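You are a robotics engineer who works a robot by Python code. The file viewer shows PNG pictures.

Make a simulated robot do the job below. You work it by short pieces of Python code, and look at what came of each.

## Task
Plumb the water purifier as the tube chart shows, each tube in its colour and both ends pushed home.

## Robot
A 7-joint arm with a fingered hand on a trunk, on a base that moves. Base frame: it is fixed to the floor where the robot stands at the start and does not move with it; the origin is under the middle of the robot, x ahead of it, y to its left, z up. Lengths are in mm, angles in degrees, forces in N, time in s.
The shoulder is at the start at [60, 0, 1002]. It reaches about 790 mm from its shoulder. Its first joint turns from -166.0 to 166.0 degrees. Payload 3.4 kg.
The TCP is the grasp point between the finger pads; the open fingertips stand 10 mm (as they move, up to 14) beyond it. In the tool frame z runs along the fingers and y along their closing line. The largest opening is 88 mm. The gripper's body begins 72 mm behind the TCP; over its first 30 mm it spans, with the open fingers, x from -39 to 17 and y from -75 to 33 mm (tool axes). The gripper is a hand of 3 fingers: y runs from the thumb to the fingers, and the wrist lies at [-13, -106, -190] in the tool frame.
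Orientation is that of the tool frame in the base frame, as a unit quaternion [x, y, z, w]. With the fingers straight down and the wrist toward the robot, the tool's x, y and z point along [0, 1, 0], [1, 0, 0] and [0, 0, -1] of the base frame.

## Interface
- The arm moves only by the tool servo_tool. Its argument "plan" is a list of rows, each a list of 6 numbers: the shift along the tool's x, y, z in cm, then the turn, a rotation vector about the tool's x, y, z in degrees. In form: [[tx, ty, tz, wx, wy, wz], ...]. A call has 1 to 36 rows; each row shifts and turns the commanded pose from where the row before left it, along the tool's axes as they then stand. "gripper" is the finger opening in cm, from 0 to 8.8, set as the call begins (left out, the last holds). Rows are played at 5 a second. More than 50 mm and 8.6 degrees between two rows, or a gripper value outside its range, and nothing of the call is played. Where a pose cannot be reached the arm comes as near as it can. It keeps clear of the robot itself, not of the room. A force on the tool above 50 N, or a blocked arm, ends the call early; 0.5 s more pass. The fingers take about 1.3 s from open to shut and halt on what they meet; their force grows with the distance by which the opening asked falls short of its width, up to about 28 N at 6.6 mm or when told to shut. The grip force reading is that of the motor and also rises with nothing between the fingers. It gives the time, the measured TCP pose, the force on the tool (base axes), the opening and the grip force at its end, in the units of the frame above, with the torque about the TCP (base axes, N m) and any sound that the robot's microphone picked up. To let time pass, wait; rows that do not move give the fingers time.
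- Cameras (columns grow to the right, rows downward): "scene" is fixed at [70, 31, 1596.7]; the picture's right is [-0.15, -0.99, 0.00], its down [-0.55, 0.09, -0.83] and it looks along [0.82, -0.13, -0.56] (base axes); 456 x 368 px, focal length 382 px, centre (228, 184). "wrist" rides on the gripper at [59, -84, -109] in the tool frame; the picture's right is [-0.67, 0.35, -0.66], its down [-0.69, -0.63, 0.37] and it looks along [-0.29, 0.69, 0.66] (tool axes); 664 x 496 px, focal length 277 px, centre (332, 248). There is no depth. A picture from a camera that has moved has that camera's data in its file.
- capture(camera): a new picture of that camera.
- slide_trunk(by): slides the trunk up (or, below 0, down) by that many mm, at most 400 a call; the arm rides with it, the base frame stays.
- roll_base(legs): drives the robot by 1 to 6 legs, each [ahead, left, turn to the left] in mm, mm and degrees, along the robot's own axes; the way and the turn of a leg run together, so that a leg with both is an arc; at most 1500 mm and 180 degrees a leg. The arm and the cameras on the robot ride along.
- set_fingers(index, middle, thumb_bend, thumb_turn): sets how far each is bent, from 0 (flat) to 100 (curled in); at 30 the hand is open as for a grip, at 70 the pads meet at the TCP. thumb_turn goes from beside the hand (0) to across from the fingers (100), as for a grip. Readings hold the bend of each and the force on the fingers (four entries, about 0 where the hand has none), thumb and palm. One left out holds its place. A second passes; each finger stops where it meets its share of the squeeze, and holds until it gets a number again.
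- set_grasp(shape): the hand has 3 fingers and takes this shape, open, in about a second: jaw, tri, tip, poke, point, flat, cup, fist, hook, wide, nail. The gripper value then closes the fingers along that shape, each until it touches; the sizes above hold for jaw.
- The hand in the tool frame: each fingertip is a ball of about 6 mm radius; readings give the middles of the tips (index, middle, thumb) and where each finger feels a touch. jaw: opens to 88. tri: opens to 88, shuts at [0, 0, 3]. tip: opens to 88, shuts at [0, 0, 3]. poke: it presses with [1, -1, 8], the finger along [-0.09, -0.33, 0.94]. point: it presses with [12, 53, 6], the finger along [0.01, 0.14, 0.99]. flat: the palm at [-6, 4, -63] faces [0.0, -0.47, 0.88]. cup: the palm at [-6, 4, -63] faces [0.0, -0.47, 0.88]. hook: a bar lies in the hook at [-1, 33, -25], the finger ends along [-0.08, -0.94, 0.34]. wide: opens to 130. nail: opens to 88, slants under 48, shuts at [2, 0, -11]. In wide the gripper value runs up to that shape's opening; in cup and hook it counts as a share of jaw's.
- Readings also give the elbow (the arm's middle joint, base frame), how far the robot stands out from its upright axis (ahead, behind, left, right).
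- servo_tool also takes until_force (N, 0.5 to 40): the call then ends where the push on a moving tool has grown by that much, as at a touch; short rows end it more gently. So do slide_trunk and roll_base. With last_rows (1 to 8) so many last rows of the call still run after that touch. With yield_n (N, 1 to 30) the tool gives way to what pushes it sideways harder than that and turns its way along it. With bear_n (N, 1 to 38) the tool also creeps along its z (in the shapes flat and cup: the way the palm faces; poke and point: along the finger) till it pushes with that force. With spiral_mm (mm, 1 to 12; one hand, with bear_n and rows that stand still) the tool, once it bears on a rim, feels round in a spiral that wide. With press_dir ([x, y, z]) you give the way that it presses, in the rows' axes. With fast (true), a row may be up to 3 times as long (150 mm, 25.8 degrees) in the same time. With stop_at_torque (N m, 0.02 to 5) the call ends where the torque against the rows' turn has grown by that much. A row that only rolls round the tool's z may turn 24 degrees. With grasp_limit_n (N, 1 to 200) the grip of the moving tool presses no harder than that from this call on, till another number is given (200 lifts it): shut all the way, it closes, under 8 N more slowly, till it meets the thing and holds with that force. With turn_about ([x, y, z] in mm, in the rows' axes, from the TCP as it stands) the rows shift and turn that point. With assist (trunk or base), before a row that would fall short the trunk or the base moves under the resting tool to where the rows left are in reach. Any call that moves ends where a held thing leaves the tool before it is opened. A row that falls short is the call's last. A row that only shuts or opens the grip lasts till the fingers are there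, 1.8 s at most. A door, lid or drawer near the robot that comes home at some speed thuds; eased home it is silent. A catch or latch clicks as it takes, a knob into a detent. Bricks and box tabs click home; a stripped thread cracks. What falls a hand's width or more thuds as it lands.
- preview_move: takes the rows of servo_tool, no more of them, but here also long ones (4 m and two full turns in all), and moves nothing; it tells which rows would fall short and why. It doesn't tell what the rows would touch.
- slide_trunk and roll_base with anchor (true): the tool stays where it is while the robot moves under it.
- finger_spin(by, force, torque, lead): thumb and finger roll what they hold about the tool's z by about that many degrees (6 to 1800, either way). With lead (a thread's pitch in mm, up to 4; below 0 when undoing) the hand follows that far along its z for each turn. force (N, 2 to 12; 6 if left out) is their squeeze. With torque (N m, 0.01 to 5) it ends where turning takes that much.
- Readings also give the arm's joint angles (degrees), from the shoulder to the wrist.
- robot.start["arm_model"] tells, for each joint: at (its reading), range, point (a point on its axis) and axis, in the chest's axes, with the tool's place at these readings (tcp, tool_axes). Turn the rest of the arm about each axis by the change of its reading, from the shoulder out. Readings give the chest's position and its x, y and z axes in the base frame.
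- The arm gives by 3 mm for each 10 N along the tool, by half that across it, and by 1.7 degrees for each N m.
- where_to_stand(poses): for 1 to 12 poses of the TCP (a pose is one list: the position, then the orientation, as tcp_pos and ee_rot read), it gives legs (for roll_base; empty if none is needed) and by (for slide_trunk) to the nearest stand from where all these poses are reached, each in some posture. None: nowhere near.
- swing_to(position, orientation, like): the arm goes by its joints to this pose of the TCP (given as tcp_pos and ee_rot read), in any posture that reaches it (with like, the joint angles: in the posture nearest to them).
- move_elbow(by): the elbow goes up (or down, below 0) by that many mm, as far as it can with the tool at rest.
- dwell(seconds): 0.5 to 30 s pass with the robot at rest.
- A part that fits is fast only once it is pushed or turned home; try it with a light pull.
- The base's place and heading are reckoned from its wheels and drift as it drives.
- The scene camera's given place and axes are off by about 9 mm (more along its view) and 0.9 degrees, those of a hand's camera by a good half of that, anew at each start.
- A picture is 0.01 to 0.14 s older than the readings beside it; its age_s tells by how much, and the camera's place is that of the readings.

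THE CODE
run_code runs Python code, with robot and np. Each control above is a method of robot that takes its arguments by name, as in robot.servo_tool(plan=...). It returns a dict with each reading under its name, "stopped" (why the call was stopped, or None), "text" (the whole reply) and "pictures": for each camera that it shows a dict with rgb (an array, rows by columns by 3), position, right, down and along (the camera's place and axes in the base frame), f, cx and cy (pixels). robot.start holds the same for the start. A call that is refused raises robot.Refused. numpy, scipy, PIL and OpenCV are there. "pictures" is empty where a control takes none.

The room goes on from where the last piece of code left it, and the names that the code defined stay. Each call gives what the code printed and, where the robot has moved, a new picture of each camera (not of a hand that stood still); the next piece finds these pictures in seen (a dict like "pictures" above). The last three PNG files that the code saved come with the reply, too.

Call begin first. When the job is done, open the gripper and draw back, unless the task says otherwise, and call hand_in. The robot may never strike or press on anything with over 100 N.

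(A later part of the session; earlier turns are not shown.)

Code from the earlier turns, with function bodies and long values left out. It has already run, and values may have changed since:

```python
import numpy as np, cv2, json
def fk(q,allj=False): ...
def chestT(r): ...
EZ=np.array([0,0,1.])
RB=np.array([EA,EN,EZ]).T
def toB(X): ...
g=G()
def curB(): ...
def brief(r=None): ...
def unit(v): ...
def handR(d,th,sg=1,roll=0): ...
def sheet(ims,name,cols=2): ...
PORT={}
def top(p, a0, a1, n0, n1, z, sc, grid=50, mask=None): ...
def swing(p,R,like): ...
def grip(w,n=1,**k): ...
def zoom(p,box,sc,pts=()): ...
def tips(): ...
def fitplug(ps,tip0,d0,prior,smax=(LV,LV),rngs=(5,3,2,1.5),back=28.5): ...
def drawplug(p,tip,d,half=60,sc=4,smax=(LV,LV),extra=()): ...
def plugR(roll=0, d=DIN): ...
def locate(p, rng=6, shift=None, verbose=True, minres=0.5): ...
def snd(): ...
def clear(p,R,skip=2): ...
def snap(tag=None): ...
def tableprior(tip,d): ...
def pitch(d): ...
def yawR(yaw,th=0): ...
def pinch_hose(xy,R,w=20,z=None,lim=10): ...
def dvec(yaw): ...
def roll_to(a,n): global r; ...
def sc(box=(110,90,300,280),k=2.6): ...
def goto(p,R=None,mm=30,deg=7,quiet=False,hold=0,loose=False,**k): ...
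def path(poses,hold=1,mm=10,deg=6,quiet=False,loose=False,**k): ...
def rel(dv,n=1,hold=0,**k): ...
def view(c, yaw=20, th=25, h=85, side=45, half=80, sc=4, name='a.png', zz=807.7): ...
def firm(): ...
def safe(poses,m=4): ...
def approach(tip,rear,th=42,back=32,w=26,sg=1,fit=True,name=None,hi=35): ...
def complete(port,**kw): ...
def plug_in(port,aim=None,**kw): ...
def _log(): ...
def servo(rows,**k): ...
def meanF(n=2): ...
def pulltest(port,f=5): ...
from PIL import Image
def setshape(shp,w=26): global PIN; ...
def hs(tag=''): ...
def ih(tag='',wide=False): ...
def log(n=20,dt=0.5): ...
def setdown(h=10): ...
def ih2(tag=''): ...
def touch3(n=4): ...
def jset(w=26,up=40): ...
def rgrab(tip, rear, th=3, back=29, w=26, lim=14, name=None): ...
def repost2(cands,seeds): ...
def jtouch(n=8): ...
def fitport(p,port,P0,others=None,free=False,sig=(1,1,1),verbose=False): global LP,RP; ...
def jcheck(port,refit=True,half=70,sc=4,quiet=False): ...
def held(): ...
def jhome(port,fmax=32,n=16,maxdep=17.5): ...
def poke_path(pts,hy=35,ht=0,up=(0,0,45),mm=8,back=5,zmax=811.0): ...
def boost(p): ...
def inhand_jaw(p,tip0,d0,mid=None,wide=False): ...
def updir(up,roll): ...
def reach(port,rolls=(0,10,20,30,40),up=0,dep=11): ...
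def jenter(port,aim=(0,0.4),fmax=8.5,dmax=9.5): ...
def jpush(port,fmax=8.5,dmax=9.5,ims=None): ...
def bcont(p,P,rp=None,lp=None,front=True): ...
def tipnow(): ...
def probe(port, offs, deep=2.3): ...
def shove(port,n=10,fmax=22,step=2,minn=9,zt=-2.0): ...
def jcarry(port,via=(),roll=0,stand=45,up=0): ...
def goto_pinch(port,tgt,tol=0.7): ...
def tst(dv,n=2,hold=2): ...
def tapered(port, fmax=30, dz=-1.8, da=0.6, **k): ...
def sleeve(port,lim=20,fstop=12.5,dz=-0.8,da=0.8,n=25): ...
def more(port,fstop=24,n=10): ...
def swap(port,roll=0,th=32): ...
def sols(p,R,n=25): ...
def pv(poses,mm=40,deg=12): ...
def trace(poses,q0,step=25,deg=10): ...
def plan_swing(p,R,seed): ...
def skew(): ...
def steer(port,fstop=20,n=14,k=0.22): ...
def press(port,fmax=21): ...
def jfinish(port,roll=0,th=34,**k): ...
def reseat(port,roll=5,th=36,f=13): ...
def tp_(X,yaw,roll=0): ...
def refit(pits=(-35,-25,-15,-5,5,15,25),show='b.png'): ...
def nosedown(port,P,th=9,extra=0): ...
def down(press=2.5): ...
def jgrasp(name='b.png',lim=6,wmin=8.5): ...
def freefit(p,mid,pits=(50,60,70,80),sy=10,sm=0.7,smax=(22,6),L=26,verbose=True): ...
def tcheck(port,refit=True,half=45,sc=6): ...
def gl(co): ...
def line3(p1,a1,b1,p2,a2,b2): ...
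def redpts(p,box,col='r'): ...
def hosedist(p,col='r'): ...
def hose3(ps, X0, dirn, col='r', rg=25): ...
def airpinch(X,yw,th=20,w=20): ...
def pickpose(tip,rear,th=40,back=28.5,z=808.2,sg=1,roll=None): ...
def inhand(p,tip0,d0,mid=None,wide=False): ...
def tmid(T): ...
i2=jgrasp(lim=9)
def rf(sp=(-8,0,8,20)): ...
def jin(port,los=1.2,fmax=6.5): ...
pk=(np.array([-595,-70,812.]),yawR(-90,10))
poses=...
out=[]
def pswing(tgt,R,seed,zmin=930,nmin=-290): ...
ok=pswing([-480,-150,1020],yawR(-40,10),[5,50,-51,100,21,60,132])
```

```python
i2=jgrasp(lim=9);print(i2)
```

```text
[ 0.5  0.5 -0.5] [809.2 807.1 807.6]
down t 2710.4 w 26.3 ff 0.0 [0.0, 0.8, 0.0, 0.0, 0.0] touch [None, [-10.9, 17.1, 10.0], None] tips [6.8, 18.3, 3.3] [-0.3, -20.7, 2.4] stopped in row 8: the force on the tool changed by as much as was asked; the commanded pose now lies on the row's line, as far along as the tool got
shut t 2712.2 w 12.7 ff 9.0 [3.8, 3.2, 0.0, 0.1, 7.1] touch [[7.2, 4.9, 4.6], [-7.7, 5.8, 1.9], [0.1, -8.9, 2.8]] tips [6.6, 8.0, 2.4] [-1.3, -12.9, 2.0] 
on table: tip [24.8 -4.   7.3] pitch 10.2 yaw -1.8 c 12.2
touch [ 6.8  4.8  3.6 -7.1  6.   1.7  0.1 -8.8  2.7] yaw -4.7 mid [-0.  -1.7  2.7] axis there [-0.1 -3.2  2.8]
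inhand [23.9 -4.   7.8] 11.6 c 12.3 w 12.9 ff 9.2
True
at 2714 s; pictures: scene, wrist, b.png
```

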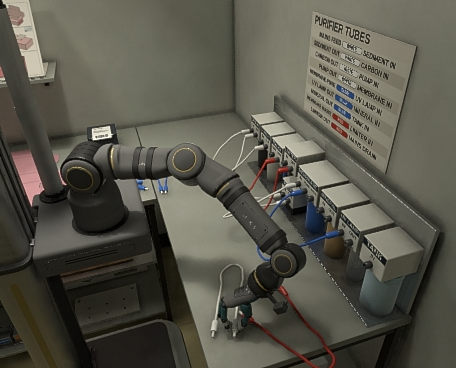

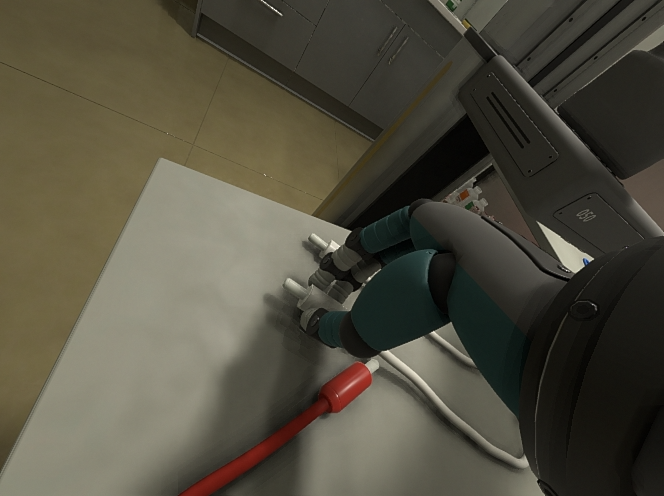

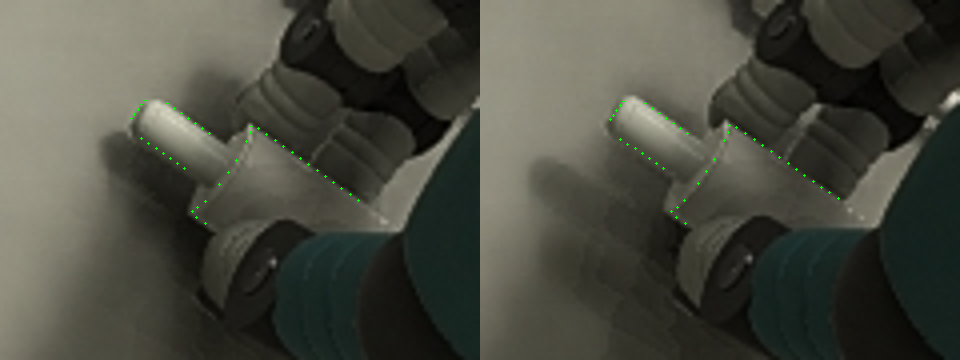

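```python
roll_to(-251,237)
ims=[]
for ps in ([tp_([-615,-95,865],-105),tp_([-530,-160,905],-75)],[tp_([-400,-160,925],-45),tp_([-290,-150,940],-25)]):
    path(safe(ps),mm=14,deg=5,hold=1,quiet=True);ims.append(rf())
    if not held() or not 3<pitch(g.dir)<22: break
sheet(ims,'a.png',3)
Image.fromarray(sc((140,110,420,368),3)).save('c.png')
```

```text
leg [ 6.1  6.7 -0.4]
None [928.2, 311.1, -80.2] [495.0, 275.0, 278.0, 458.0] [-250.7  239.6 1103.4]
t 2714.9 B [-608.7  -75.1  820.7] F [-0.4  0.3 -0.1] w 12.9 ff 9.0 q [ 22.  80. -47.  57.  24.  90. 152.] 
rf [24.8 -3.3  8.1] pitch 11.5 yaw 0.3 c 8.7 w 12.9 [4.2, 2.7, 0.0, 0.1, 6.9] t 2717.8
rf [24.9 -4.4  6.4] pitch 7.3 yaw -1.5 c 9.1 w 11.5 [3.7, 3.2, 0.0, 0.0, 7.0] t 2722.1
at 2722 s; pictures: scene, wrist, a.png, c.png
```

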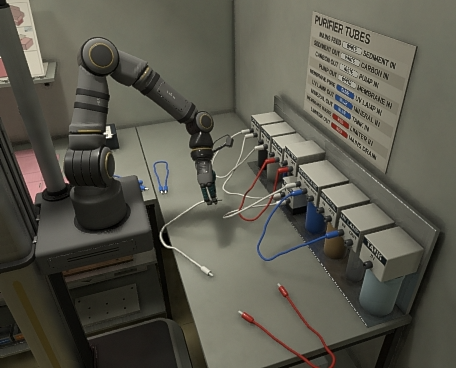

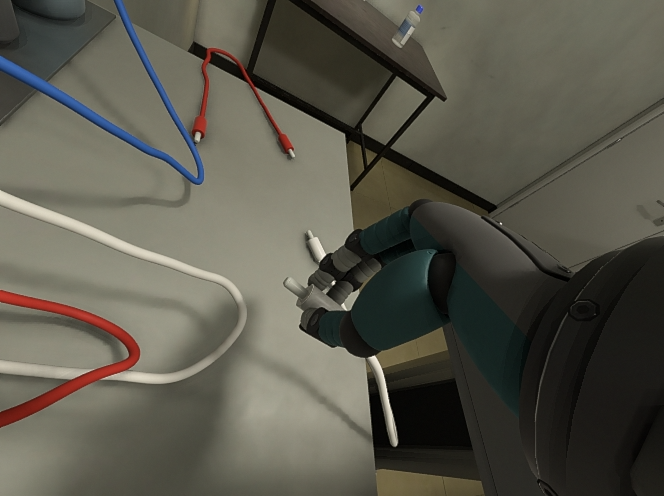

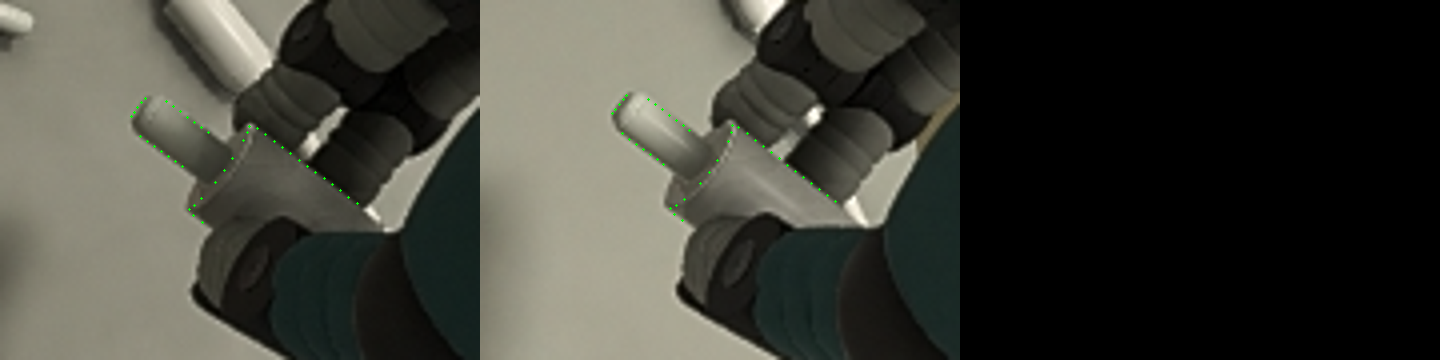

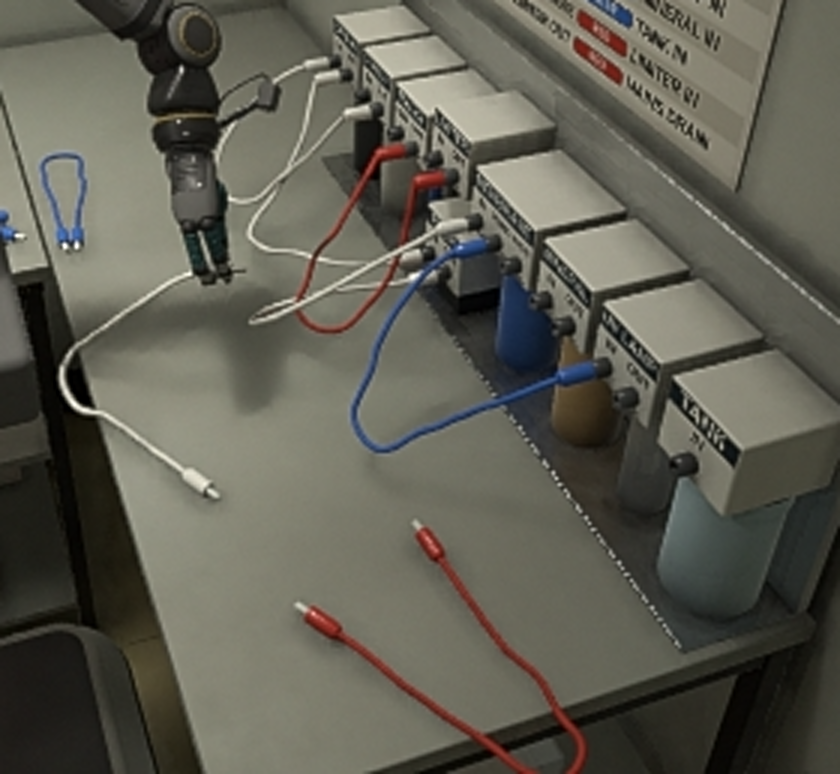

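```python
def tpu(X,yaw,upa,roll=0):
    d=dvec(yaw)*np.cos(np.radians(upa))+EZ*np.sin(np.radians(upa));R=plugR(roll,d);return (np.array(X,float)-R@g.tip,R)
grip(0,1,grasp_limit_n=12)
ims=[]
for ps in ([tpu([-180,-175,930],-15,20),tpu([-90,-185,915],-8,38)],):
    Q,e,m,dq=trace([curB()]+ps,g.r['joint angles']);print(e,m.round(0),dq,Q[-1].round(0))
    path(safe(ps),mm=14,deg=5,hold=1,quiet=True);ims.append(rf())
g.r=robot.dwell(seconds=2);ims.append(rf())
sheet(ims,'a.png',3)
Image.fromarray(sc((140,110,420,368),3)).save('c.png')
```

```text
4.790879565532692e-05 [ 49.  35.  71.  19. 133.  61.  26.] 5.431035561028111 [-115.   83.  -73.  115.   31.   52.  146.]
rf [24.5 -2.8  8.3] pitch 11.2 yaw 2.0 c 9.8 w 9.9 [5.7, 4.7, 0.0, 0.0, 10.4] t 2727.0
rf [24.6 -3.1  7.9] pitch 10.1 yaw 1.6 c 10.2 w 9.5 [5.7, 4.7, 0.1, 0.0, 10.5] t 2731.0
at 2731 s; pictures: scene, wrist, a.png, c.png
```

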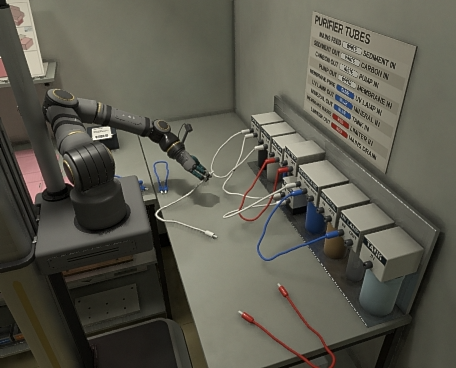

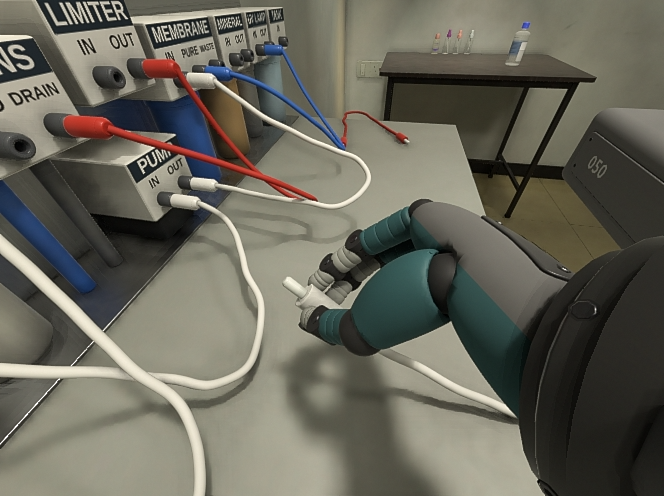

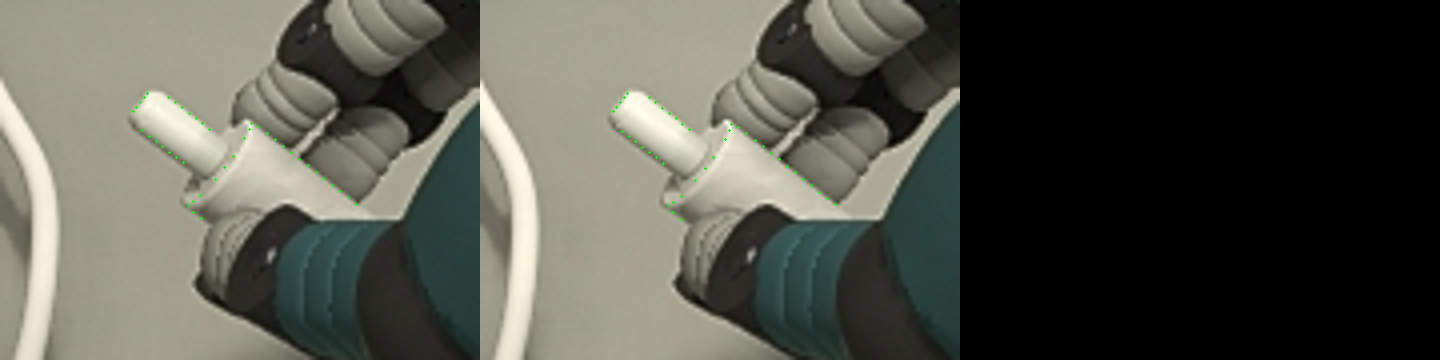

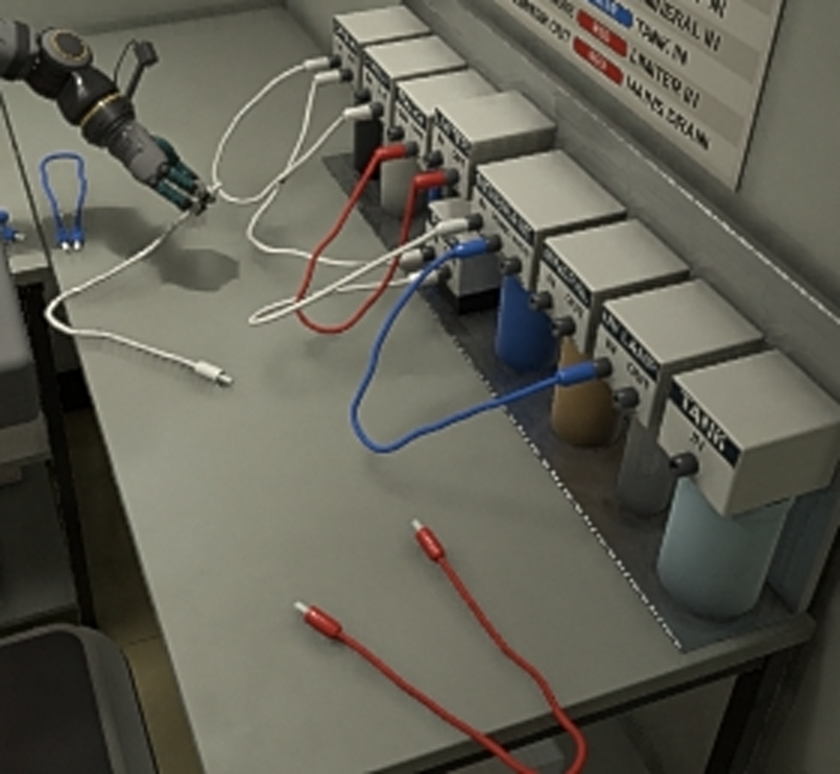

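```python
hs()
P=PORT['Si']+[-1.5,0.8,1.0]
ps=[tpu([-50,-250,975],-3,32,4),tpu(P+[0,40,2],0,15,8)]
end=tpu(P+[0,-10,0],0,3,9)
pv(ps+[tpu(P+[0,14,0],0,3,9),end]);print(clear(*end))
```

```text
t 2731.0 w 9.5 ff 12.0 [5.7, 4.7, 0.1, 0.0, 10.5] touch [[6.7, 4.3, 4.3], [-7.5, 5.6, 3.1], [1.0, -8.6, 2.4]] tips [7.2, 9.2, 3.7] [0.9, -13.3, 2.4] 
every row is in reach
fingertips at the last pose, as now bent (base frame): [[1233.0, -246.0, 958.0], [1230.0, -233.0, 956.0], [1253.0, -235.0, 962.0]]
(-0.5, 2, 31)
at 2731 s; pictures: scene, wrist
```

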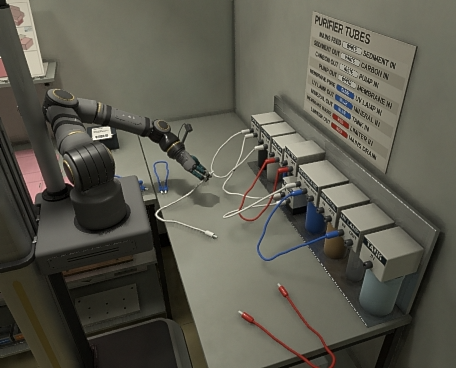

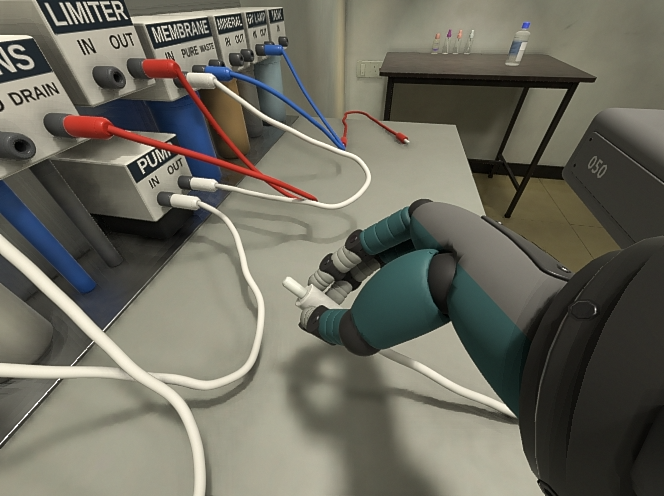

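```python
def toport(port,ps,P,roll,upa=0,pmin=4):
    path(safe(ps,2),mm=14,deg=5,hold=1,quiet=True);im=rf()
    f=locate(g.last,verbose=False,minres=0.35);print('located',f(PORT[port]) if f else None)
    if f: P=(P+2*f(PORT[port]))/3
    g.P=P.copy();g.P0=P.copy();g.jyaw=g.dir[1]
    if not(held() and g.c<16 and pmin<pitch(g.dir)<26): sheet([im],'b.png',1);return False
    goto(*tpu(P+[0,14,1],0,upa,roll),mm=7,deg=4,hold=1,quiet=True);im2=jcheck(port)
    sheet([cv2.resize(im,(523,392)),im2[:,:523]],'b.png',2);return held() and g.c<18
ok=toport('Si',ps,P,8,3);print(ok)
Image.fromarray(sc((140,110,420,368),3)).save('c.png')
```

```text
rf [24.8 -2.5  7. ] pitch 7.6 yaw 3.6 c 10.1 w 9.5 [6.5, 4.2, 0.0, 0.0, 10.6] t 2734.5
located [ -34.9 -367.6  960.2]
off [-0.5 12.4  2.3] dir [-0.5  3.7] | hand [25.8 -2.4  6.8] 6.7 c 13.0 | P [ -35.2 -368.9  957.8] 17.0 | F [-0.4 -0.3  0.1] ff 12.0 w 9.3 
True
at 2738 s; pictures: scene, wrist, b.png, c.png
```

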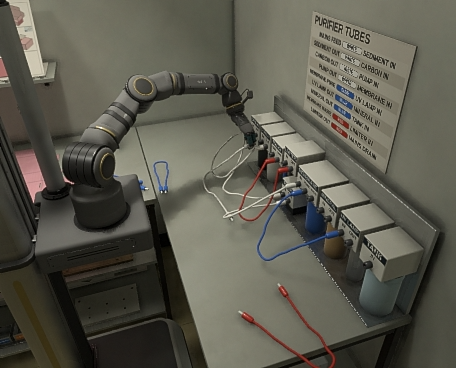

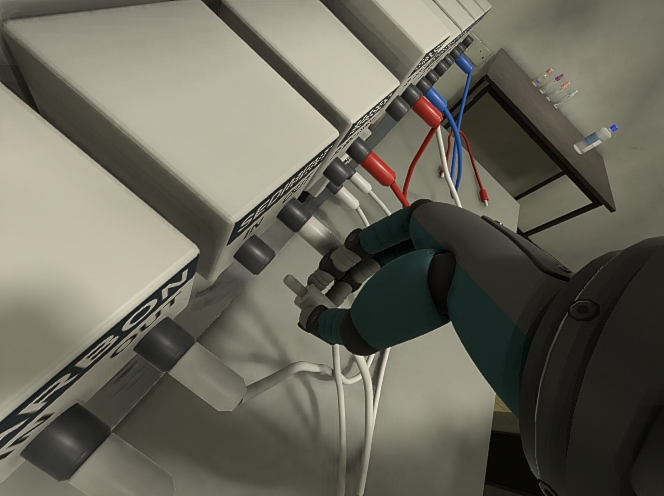

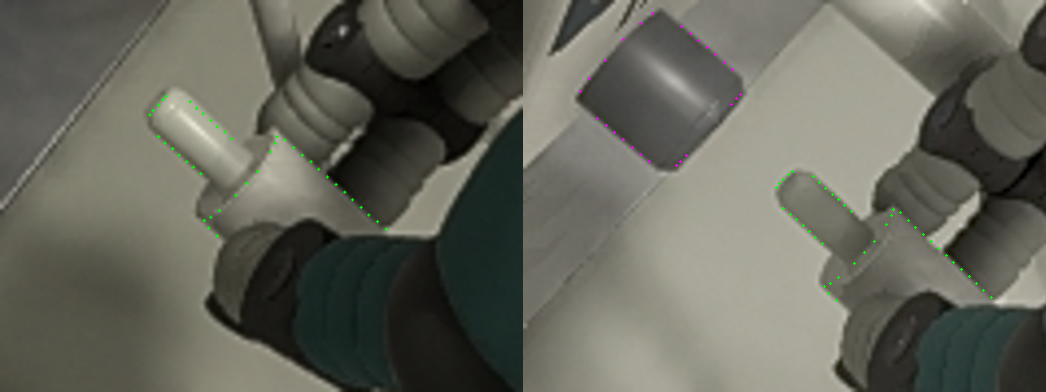

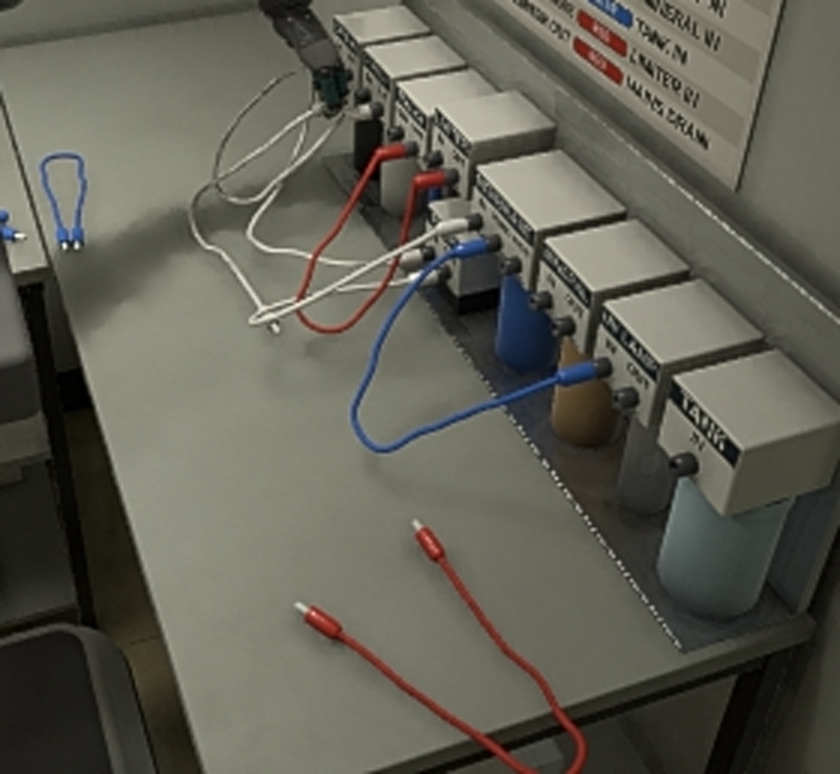

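```python
brief()
ok=jin('Si',los=1.8,fmax=7.5);print(ok,g.dep);brief()
```

```text
t 2738.0 B [ -40.3 -330.2  961.5] F [-0.4 -0.3  0.1] w 9.3 ff 12.0 q [-56.  65. -52.  55.  15.  76. 112.] 
off [1.5 6.6 1.1] dir [0.1 3. ] | hand [25.1 -2.8  7.2] 7.6 c 13.5 | P [ -34.9 -368.   957.4] 6.3 | F [ 0.6  0.5 -1.2] ff 11.6 w 9.1 
off [-0.1  3.9  1.9] dir [0.6 1.2] | hand [24.8 -1.9  7.1] 9.3 c 21.6 | P [ -34.5 -368.1  956.5] 6.3 | F [-0.7  0.1 -0.3] ff 8.4 w 9.6 
off [-1.2  0.3  4.2] dir [-0.3  3.9] | hand [28.9 -0.4  5.5] 6.5 c 27.5 | P [ -35.  -368.7  956.4] 7.0 | F [ 0.4 -0.3 -0.4] ff 0.1 w 0.0 
lost
False 13.284057953509091
t 2745.8 B [ -38.9 -339.1  960.4] F [ 0.4 -0.3 -0.4] w 0.0 ff 0.1 q [-53.  66. -52.  50.  16.  78. 112.] STOP:stopped in row 2: the held thing left the tool; the commanded pose is now the measured one
at 2746 s; pictures: scene, wrist
```

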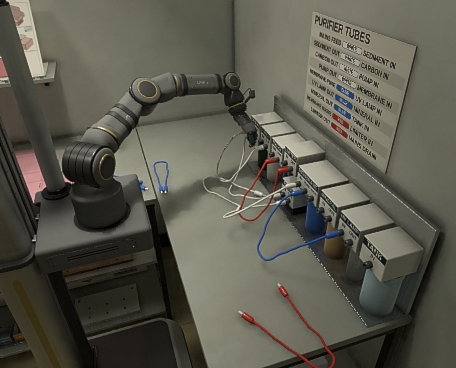

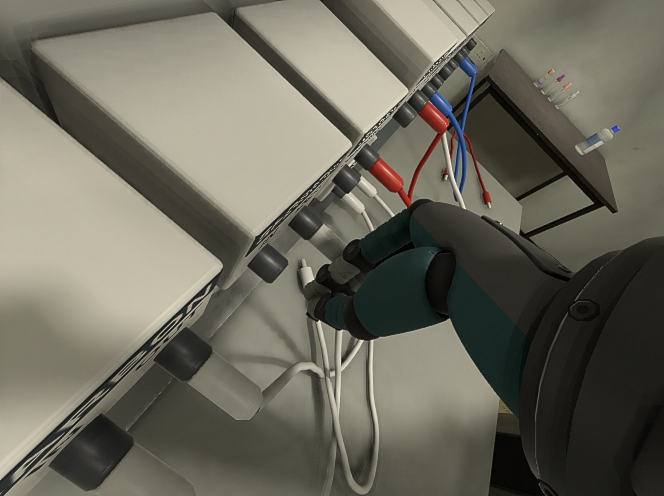

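```python
print(snd());g.falls.append('white at Si 14cm')
rel([0,45,10],3,0)
goto([-70,-220,985],yawR(10,25),quiet=True,gripper=2.0)
goto([-120,-200,960],yawR(30,15),hold=2);pA=snap()
Image.fromarray(top(pA,-260,60,-390,-90,806,3,20)).save('a.png')
Image.fromarray(sc((170,110,320,260),5)).save('c.png')
```

```text
[]
t 2750.1 B [-119.3 -199.6  960.4] F [ 0.2 -0.2 -0.4] w 18.4 ff 0.0 q [-96.  37. -70. 123.  -7.  32. 106.]
at 2750 s; pictures: scene, wrist, a.png, c.png
```

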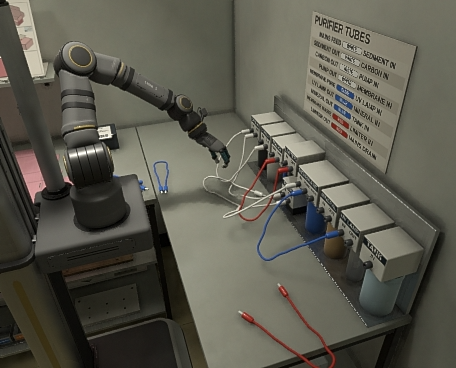

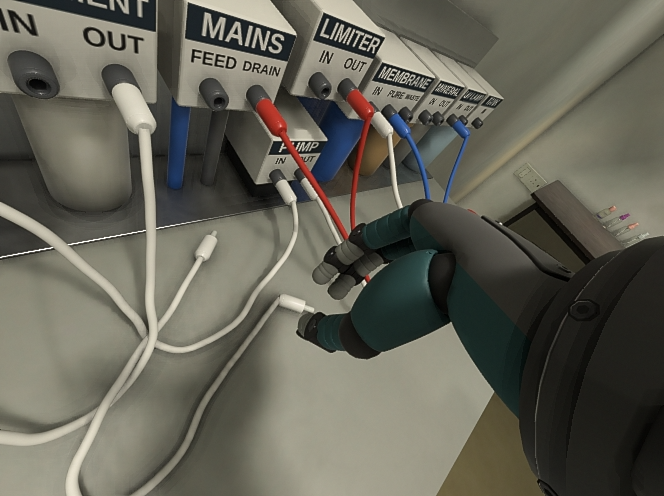

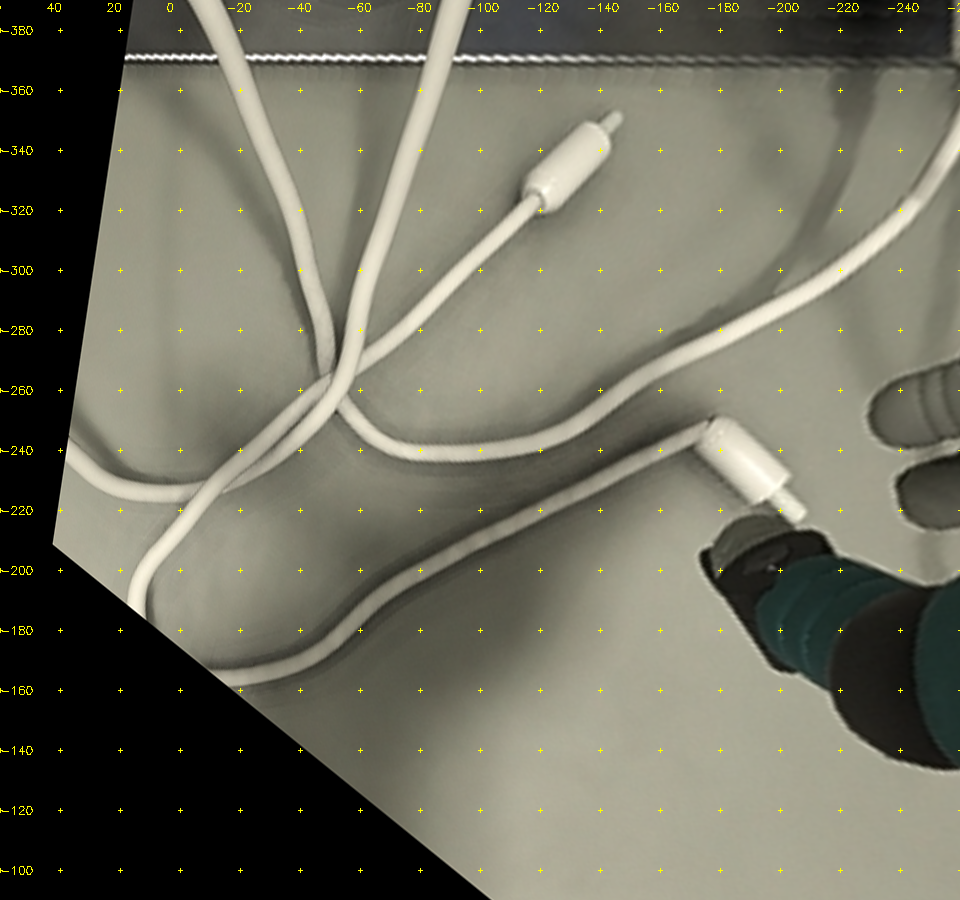

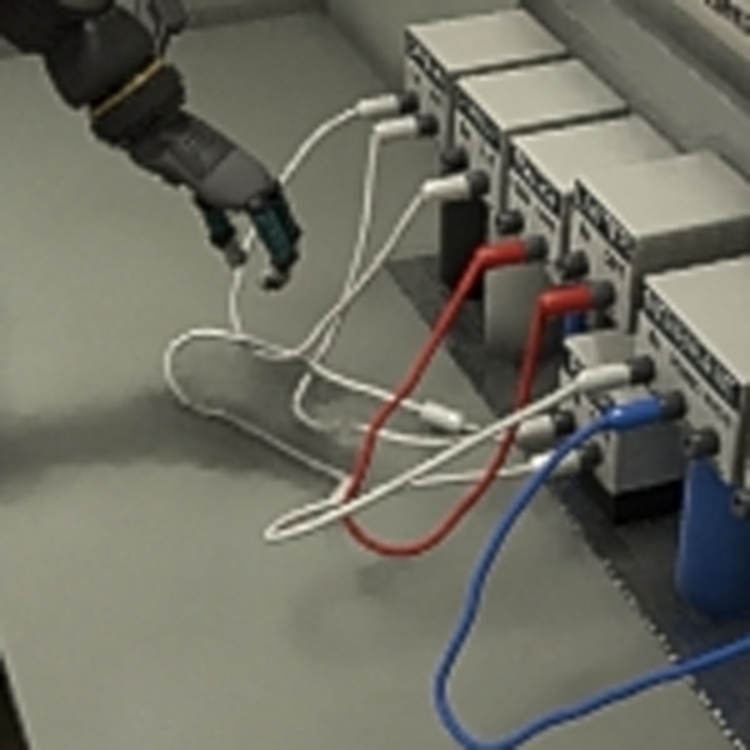

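```python
setshape('tip',20)
R=yawR(122,10)
ps=[([-70,-180,900],yawR(80,10)),([-58,-183,850],R)]
Q,e,m,dq=trace([curB()]+ps+[([-58,-183,810],R),([70,-85,830],R),([-100,-80,840],yawR(100,10))],g.r['joint angles']);print(e,m.round(0),dq,Q[-1].round(0))
path(safe(ps),mm=15,deg=6,hold=2)
pB=snap();Image.fromarray(top(pB,-130,10,-250,-110,804,5,10)).save('a.png')
```

```text
100.99450251274357 [ 69.  77.  81.   1. 115.  81.  60.] 19.238091797435168 [-30.  22.  -2. 146.   5. -34.  17.]
t 2756.6 B [ -57.3 -183.9  847.8] F [0.5 0.2 0.5] w 18.2 ff 0.0 q [-57.  41. -40. 126. -59. -38.  69.]
at 2757 s; pictures: scene, wrist, a.png
```

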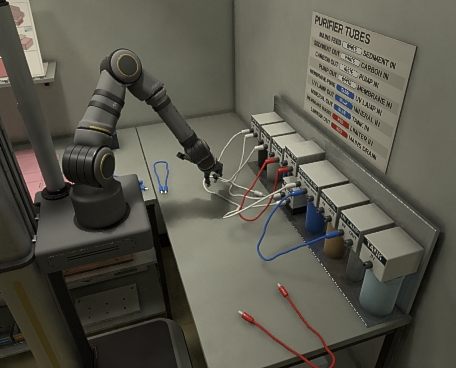

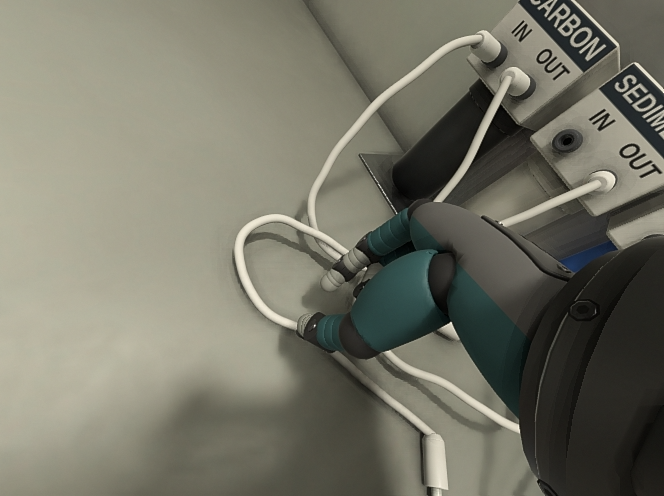

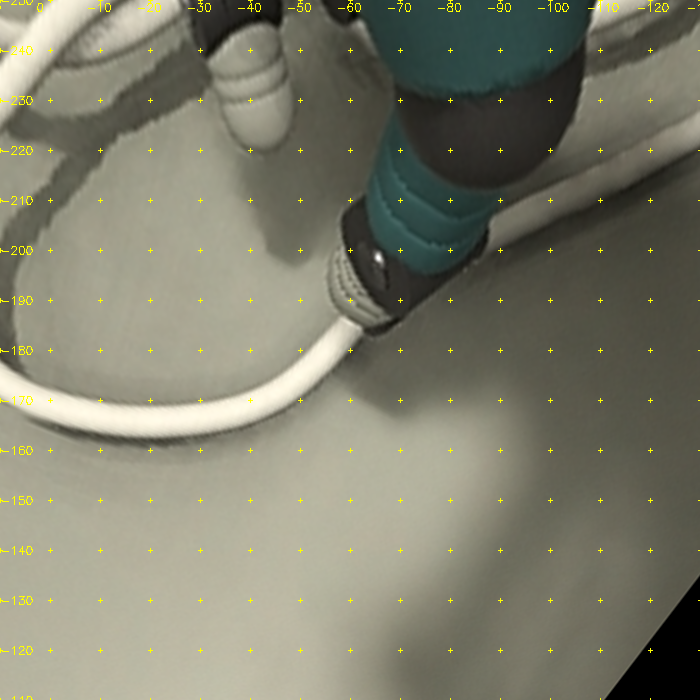

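```python
R=yawR(130,10)
pinch_hose((-58,-183),R,w=20);hs()
rel([0,0,4],1,1)
ps=[([20,-120,822],R),([95,-95,826],yawR(115,10)),([150,-100,822],yawR(100,10))]
Q,e,m,dq=trace([curB()]+ps,g.r['joint angles']);print(e,m.round(0),dq,Q[-1].round(0))
path(safe(ps),mm=10,hold=2);hs()
Image.fromarray(sc((130,110,320,260),4)).save('c.png')
```

```text
t 2760.5 B [ -57.2 -182.6  809.7] F [ 0.6 -0.2  1.2] w 18.2 ff 0.1 q [-52.  50. -36. 121. -57. -46.  61.] STOP:stopped in row 6: the force on the tool changed by as much as was asked; the commanded pose now lies on the row's line, as far along as the tool got
0.0 [0.0, 0.0, 0.1, 0.0, 0.1, 0.0]
 t 2762.0 w 0.0 ff 10.0 [0.0, 0.0, 0.1, 0.0, 0.1] touch None tips [2.1, 2.4, 3.4] [-0.2, -7.9, 4.0] 
0.003607919959634739 [101.  72. 136.  19.  84.  83. 125.] 21.131722368084553 [-59.  46.   2. 107.  80. -24. -32.]
t 2768.9 B [ 151.  -101.1  823.9] F [-0.5 -0.1 -0.3] w 0.0 ff 10.4 q [-94.  54. -38. 107.  -1.   0.  70.] 
 t 2768.9 w 0.0 ff 10.4 [0.0, 0.0, 0.0, 0.1, 0.0] touch None tips [3.6, -1.2, 1.7] [-3.1, -0.2, 0.6]
at 2770 s; pictures: scene, wrist, c.png
```

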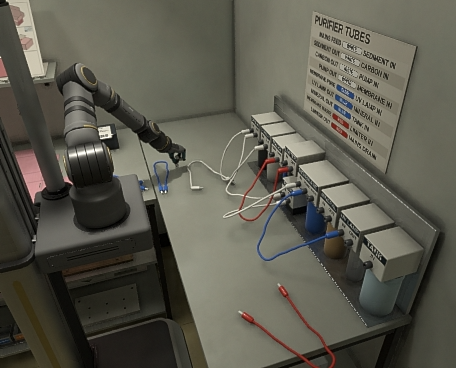

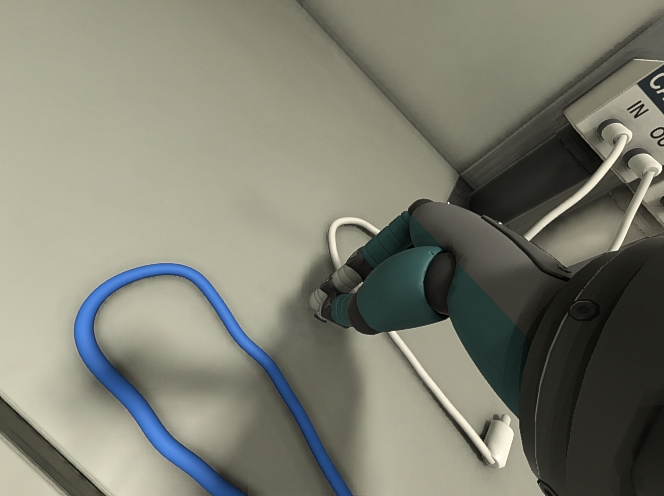

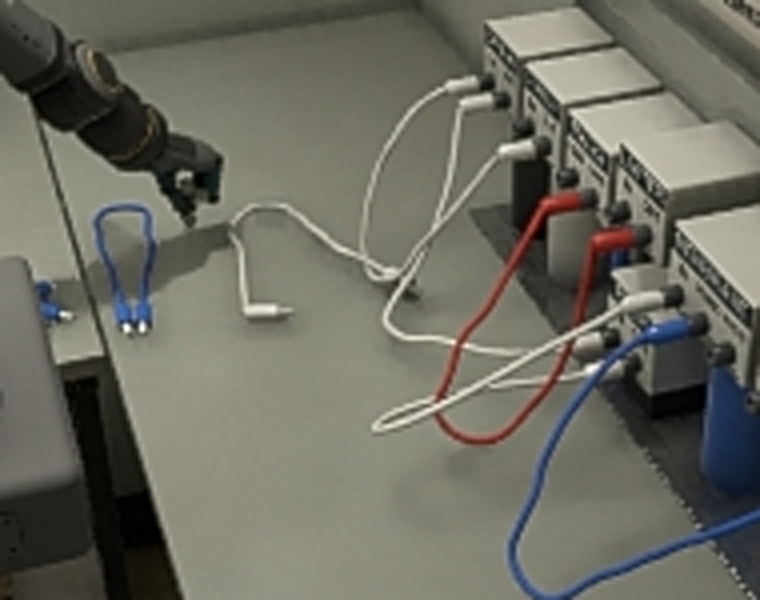

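```python
grip(20,1,grasp_limit_n=200)
path(safe([([120,-120,900],yawR(90,10)),([-10,-190,945],yawR(70,12))]),mm=20,deg=6,hold=2)
pA=snap();Image.fromarray(top(pA,-100,220,-340,-40,806,3,20)).save('a.png')
```

```text
t 2776.3 B [ -10.  -190.9  943.8] F [-0.4  0.2 -0.6] w 19.4 ff 0.0 q [-97.  34. -62. 122.  -0.  14.  71.]
at 2776 s; pictures: scene, wrist, a.png
```

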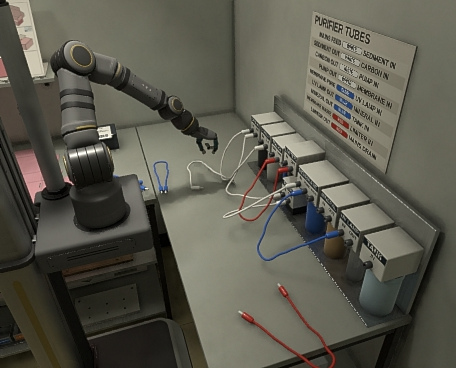

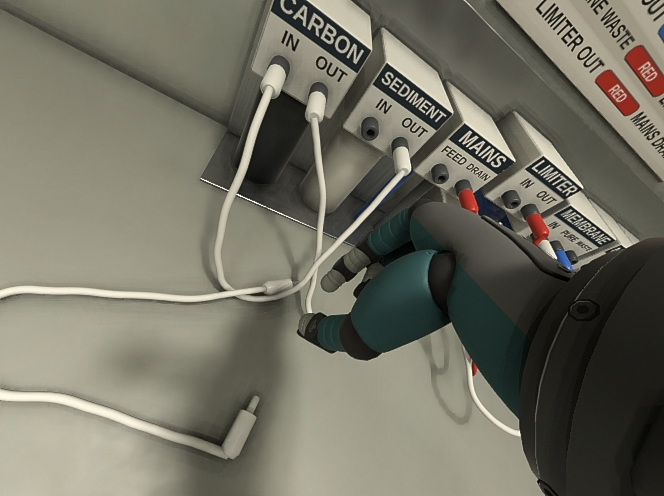

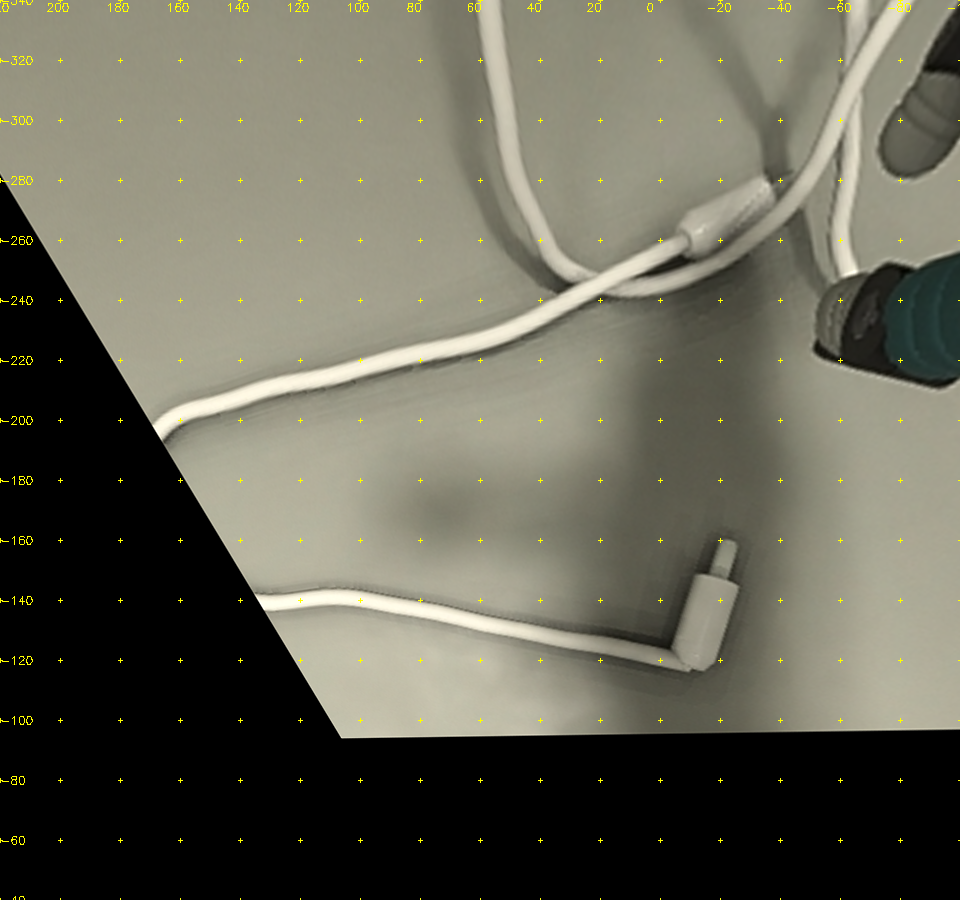

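```python
goto([-18,-135,880],yawR(-17,6),mm=20,deg=6,quiet=True)
setshape('nail',25)
g.r=robot.dwell(seconds=0.5);print(g.r['fingertips'],g.r['bend'])
ftm=(np.array(g.r['fingertips'][0])+np.array(g.r['fingertips'][2]))/2;print(ftm)
tip=np.array([-23,-160,807.7]);d=unit([-13,-42,0]);R=handR(d,6);c=tip-d*27
goto(c+[0,0,14]-R@ftm,R,mm=12,hold=2)
p=snap();tp2,d2,cc=fitplug([boost(p)],tip,d,tableprior,smax=(20,6),rngs=(6,4,2,1.5));print(tp2,d2,cc)
Image.fromarray(drawplug(p,tp2,d2,half=75,sc=5,smax=(20,6))).save('a.png')
```

```text
[[2.0, 18.7, -10.5], [-8.4, -3.3, -40.1], [1.1, -19.1, -11.1]] [70.0, 93.0, 50.0, 100.0]
[  1.6  -0.2 -10.8]
t 2785.2 B [ -15.3 -132.4  812.5] F [ 0.2  0.4 -0.1] w 25.9 ff 0.0 q [-82.  74. -51.  81.  29.  76. 138.] 
[ -23.  -160.   807.7] [-0.3 -1.  -0. ] 9.289678593843517
at 2785 s; pictures: scene, wrist, a.png
```

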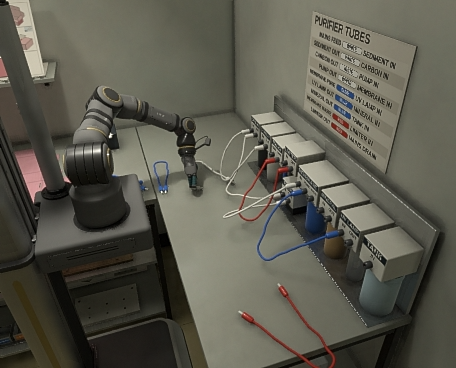

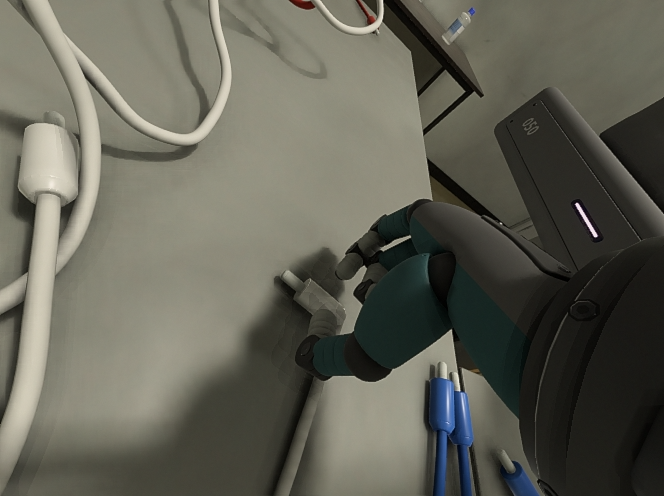

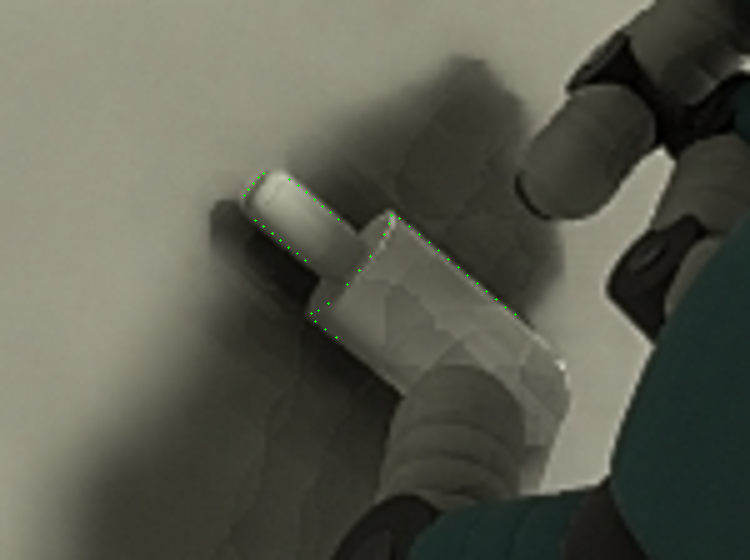

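```python
c=tp2-d2*27;R=handR(d2,6)
goto(c+[0,0,5]-R@ftm,R,mm=5,hold=1,quiet=True)
rel([0,0,-9],9,0,until_force=3);hs('down');print(tips()[:,2],np.array(g.r['force'])@RB)
im0=zoom(snap(),(250,230,400,370),4)
servo([[0]*6]*8,gripper=0,grasp_limit_n=5,bear_n=3);hs('shut');print(tips()[:,2],np.array(g.r['force'])@RB)
im1=zoom(snap(),(250,230,400,370),4)
rel([0,0,16],2,2);hs('up');im2=zoom(snap(),(250,230,400,370),4)
sheet([im0,im1,im2],'a.png',3)
```

```text
down t 2788.6 w 26.2 ff 0.0 [0.0, 2.9, 0.0, 0.0, 0.0] touch [None, [-9.0, 2.6, -19.7], None] tips [2.0, 18.7, -10.5] [1.1, -18.9, -11.9] stopped in row 9: the force on the tool changed by as much as was asked; the commanded pose now lies on the row's line, as far along as the tool got
[806.9 835.  808.1] [-0.3  1.   2.7]
shut t 2791.0 w 11.2 ff 5.9 [5.5, 0.1, 0.1, 0.0, 6.2] touch [[2.6, 7.2, -9.6], None, [1.6, -7.4, -9.3]] tips [3.2, 9.9, -10.4] [1.6, -13.1, -12.6] 
[805.3 840.1 807.3] [ 0.8 -0.2  3.9]
up t 2791.9 w 10.9 ff 4.7 [4.1, 0.0, 0.0, 0.0, 4.1] touch [[3.3, 6.3, -11.2], None, [2.1, -8.2, -11.8]] tips [3.2, 9.9, -10.4] [1.6, -13.1, -12.6]
at 2792 s; pictures: scene, wrist, a.png
```

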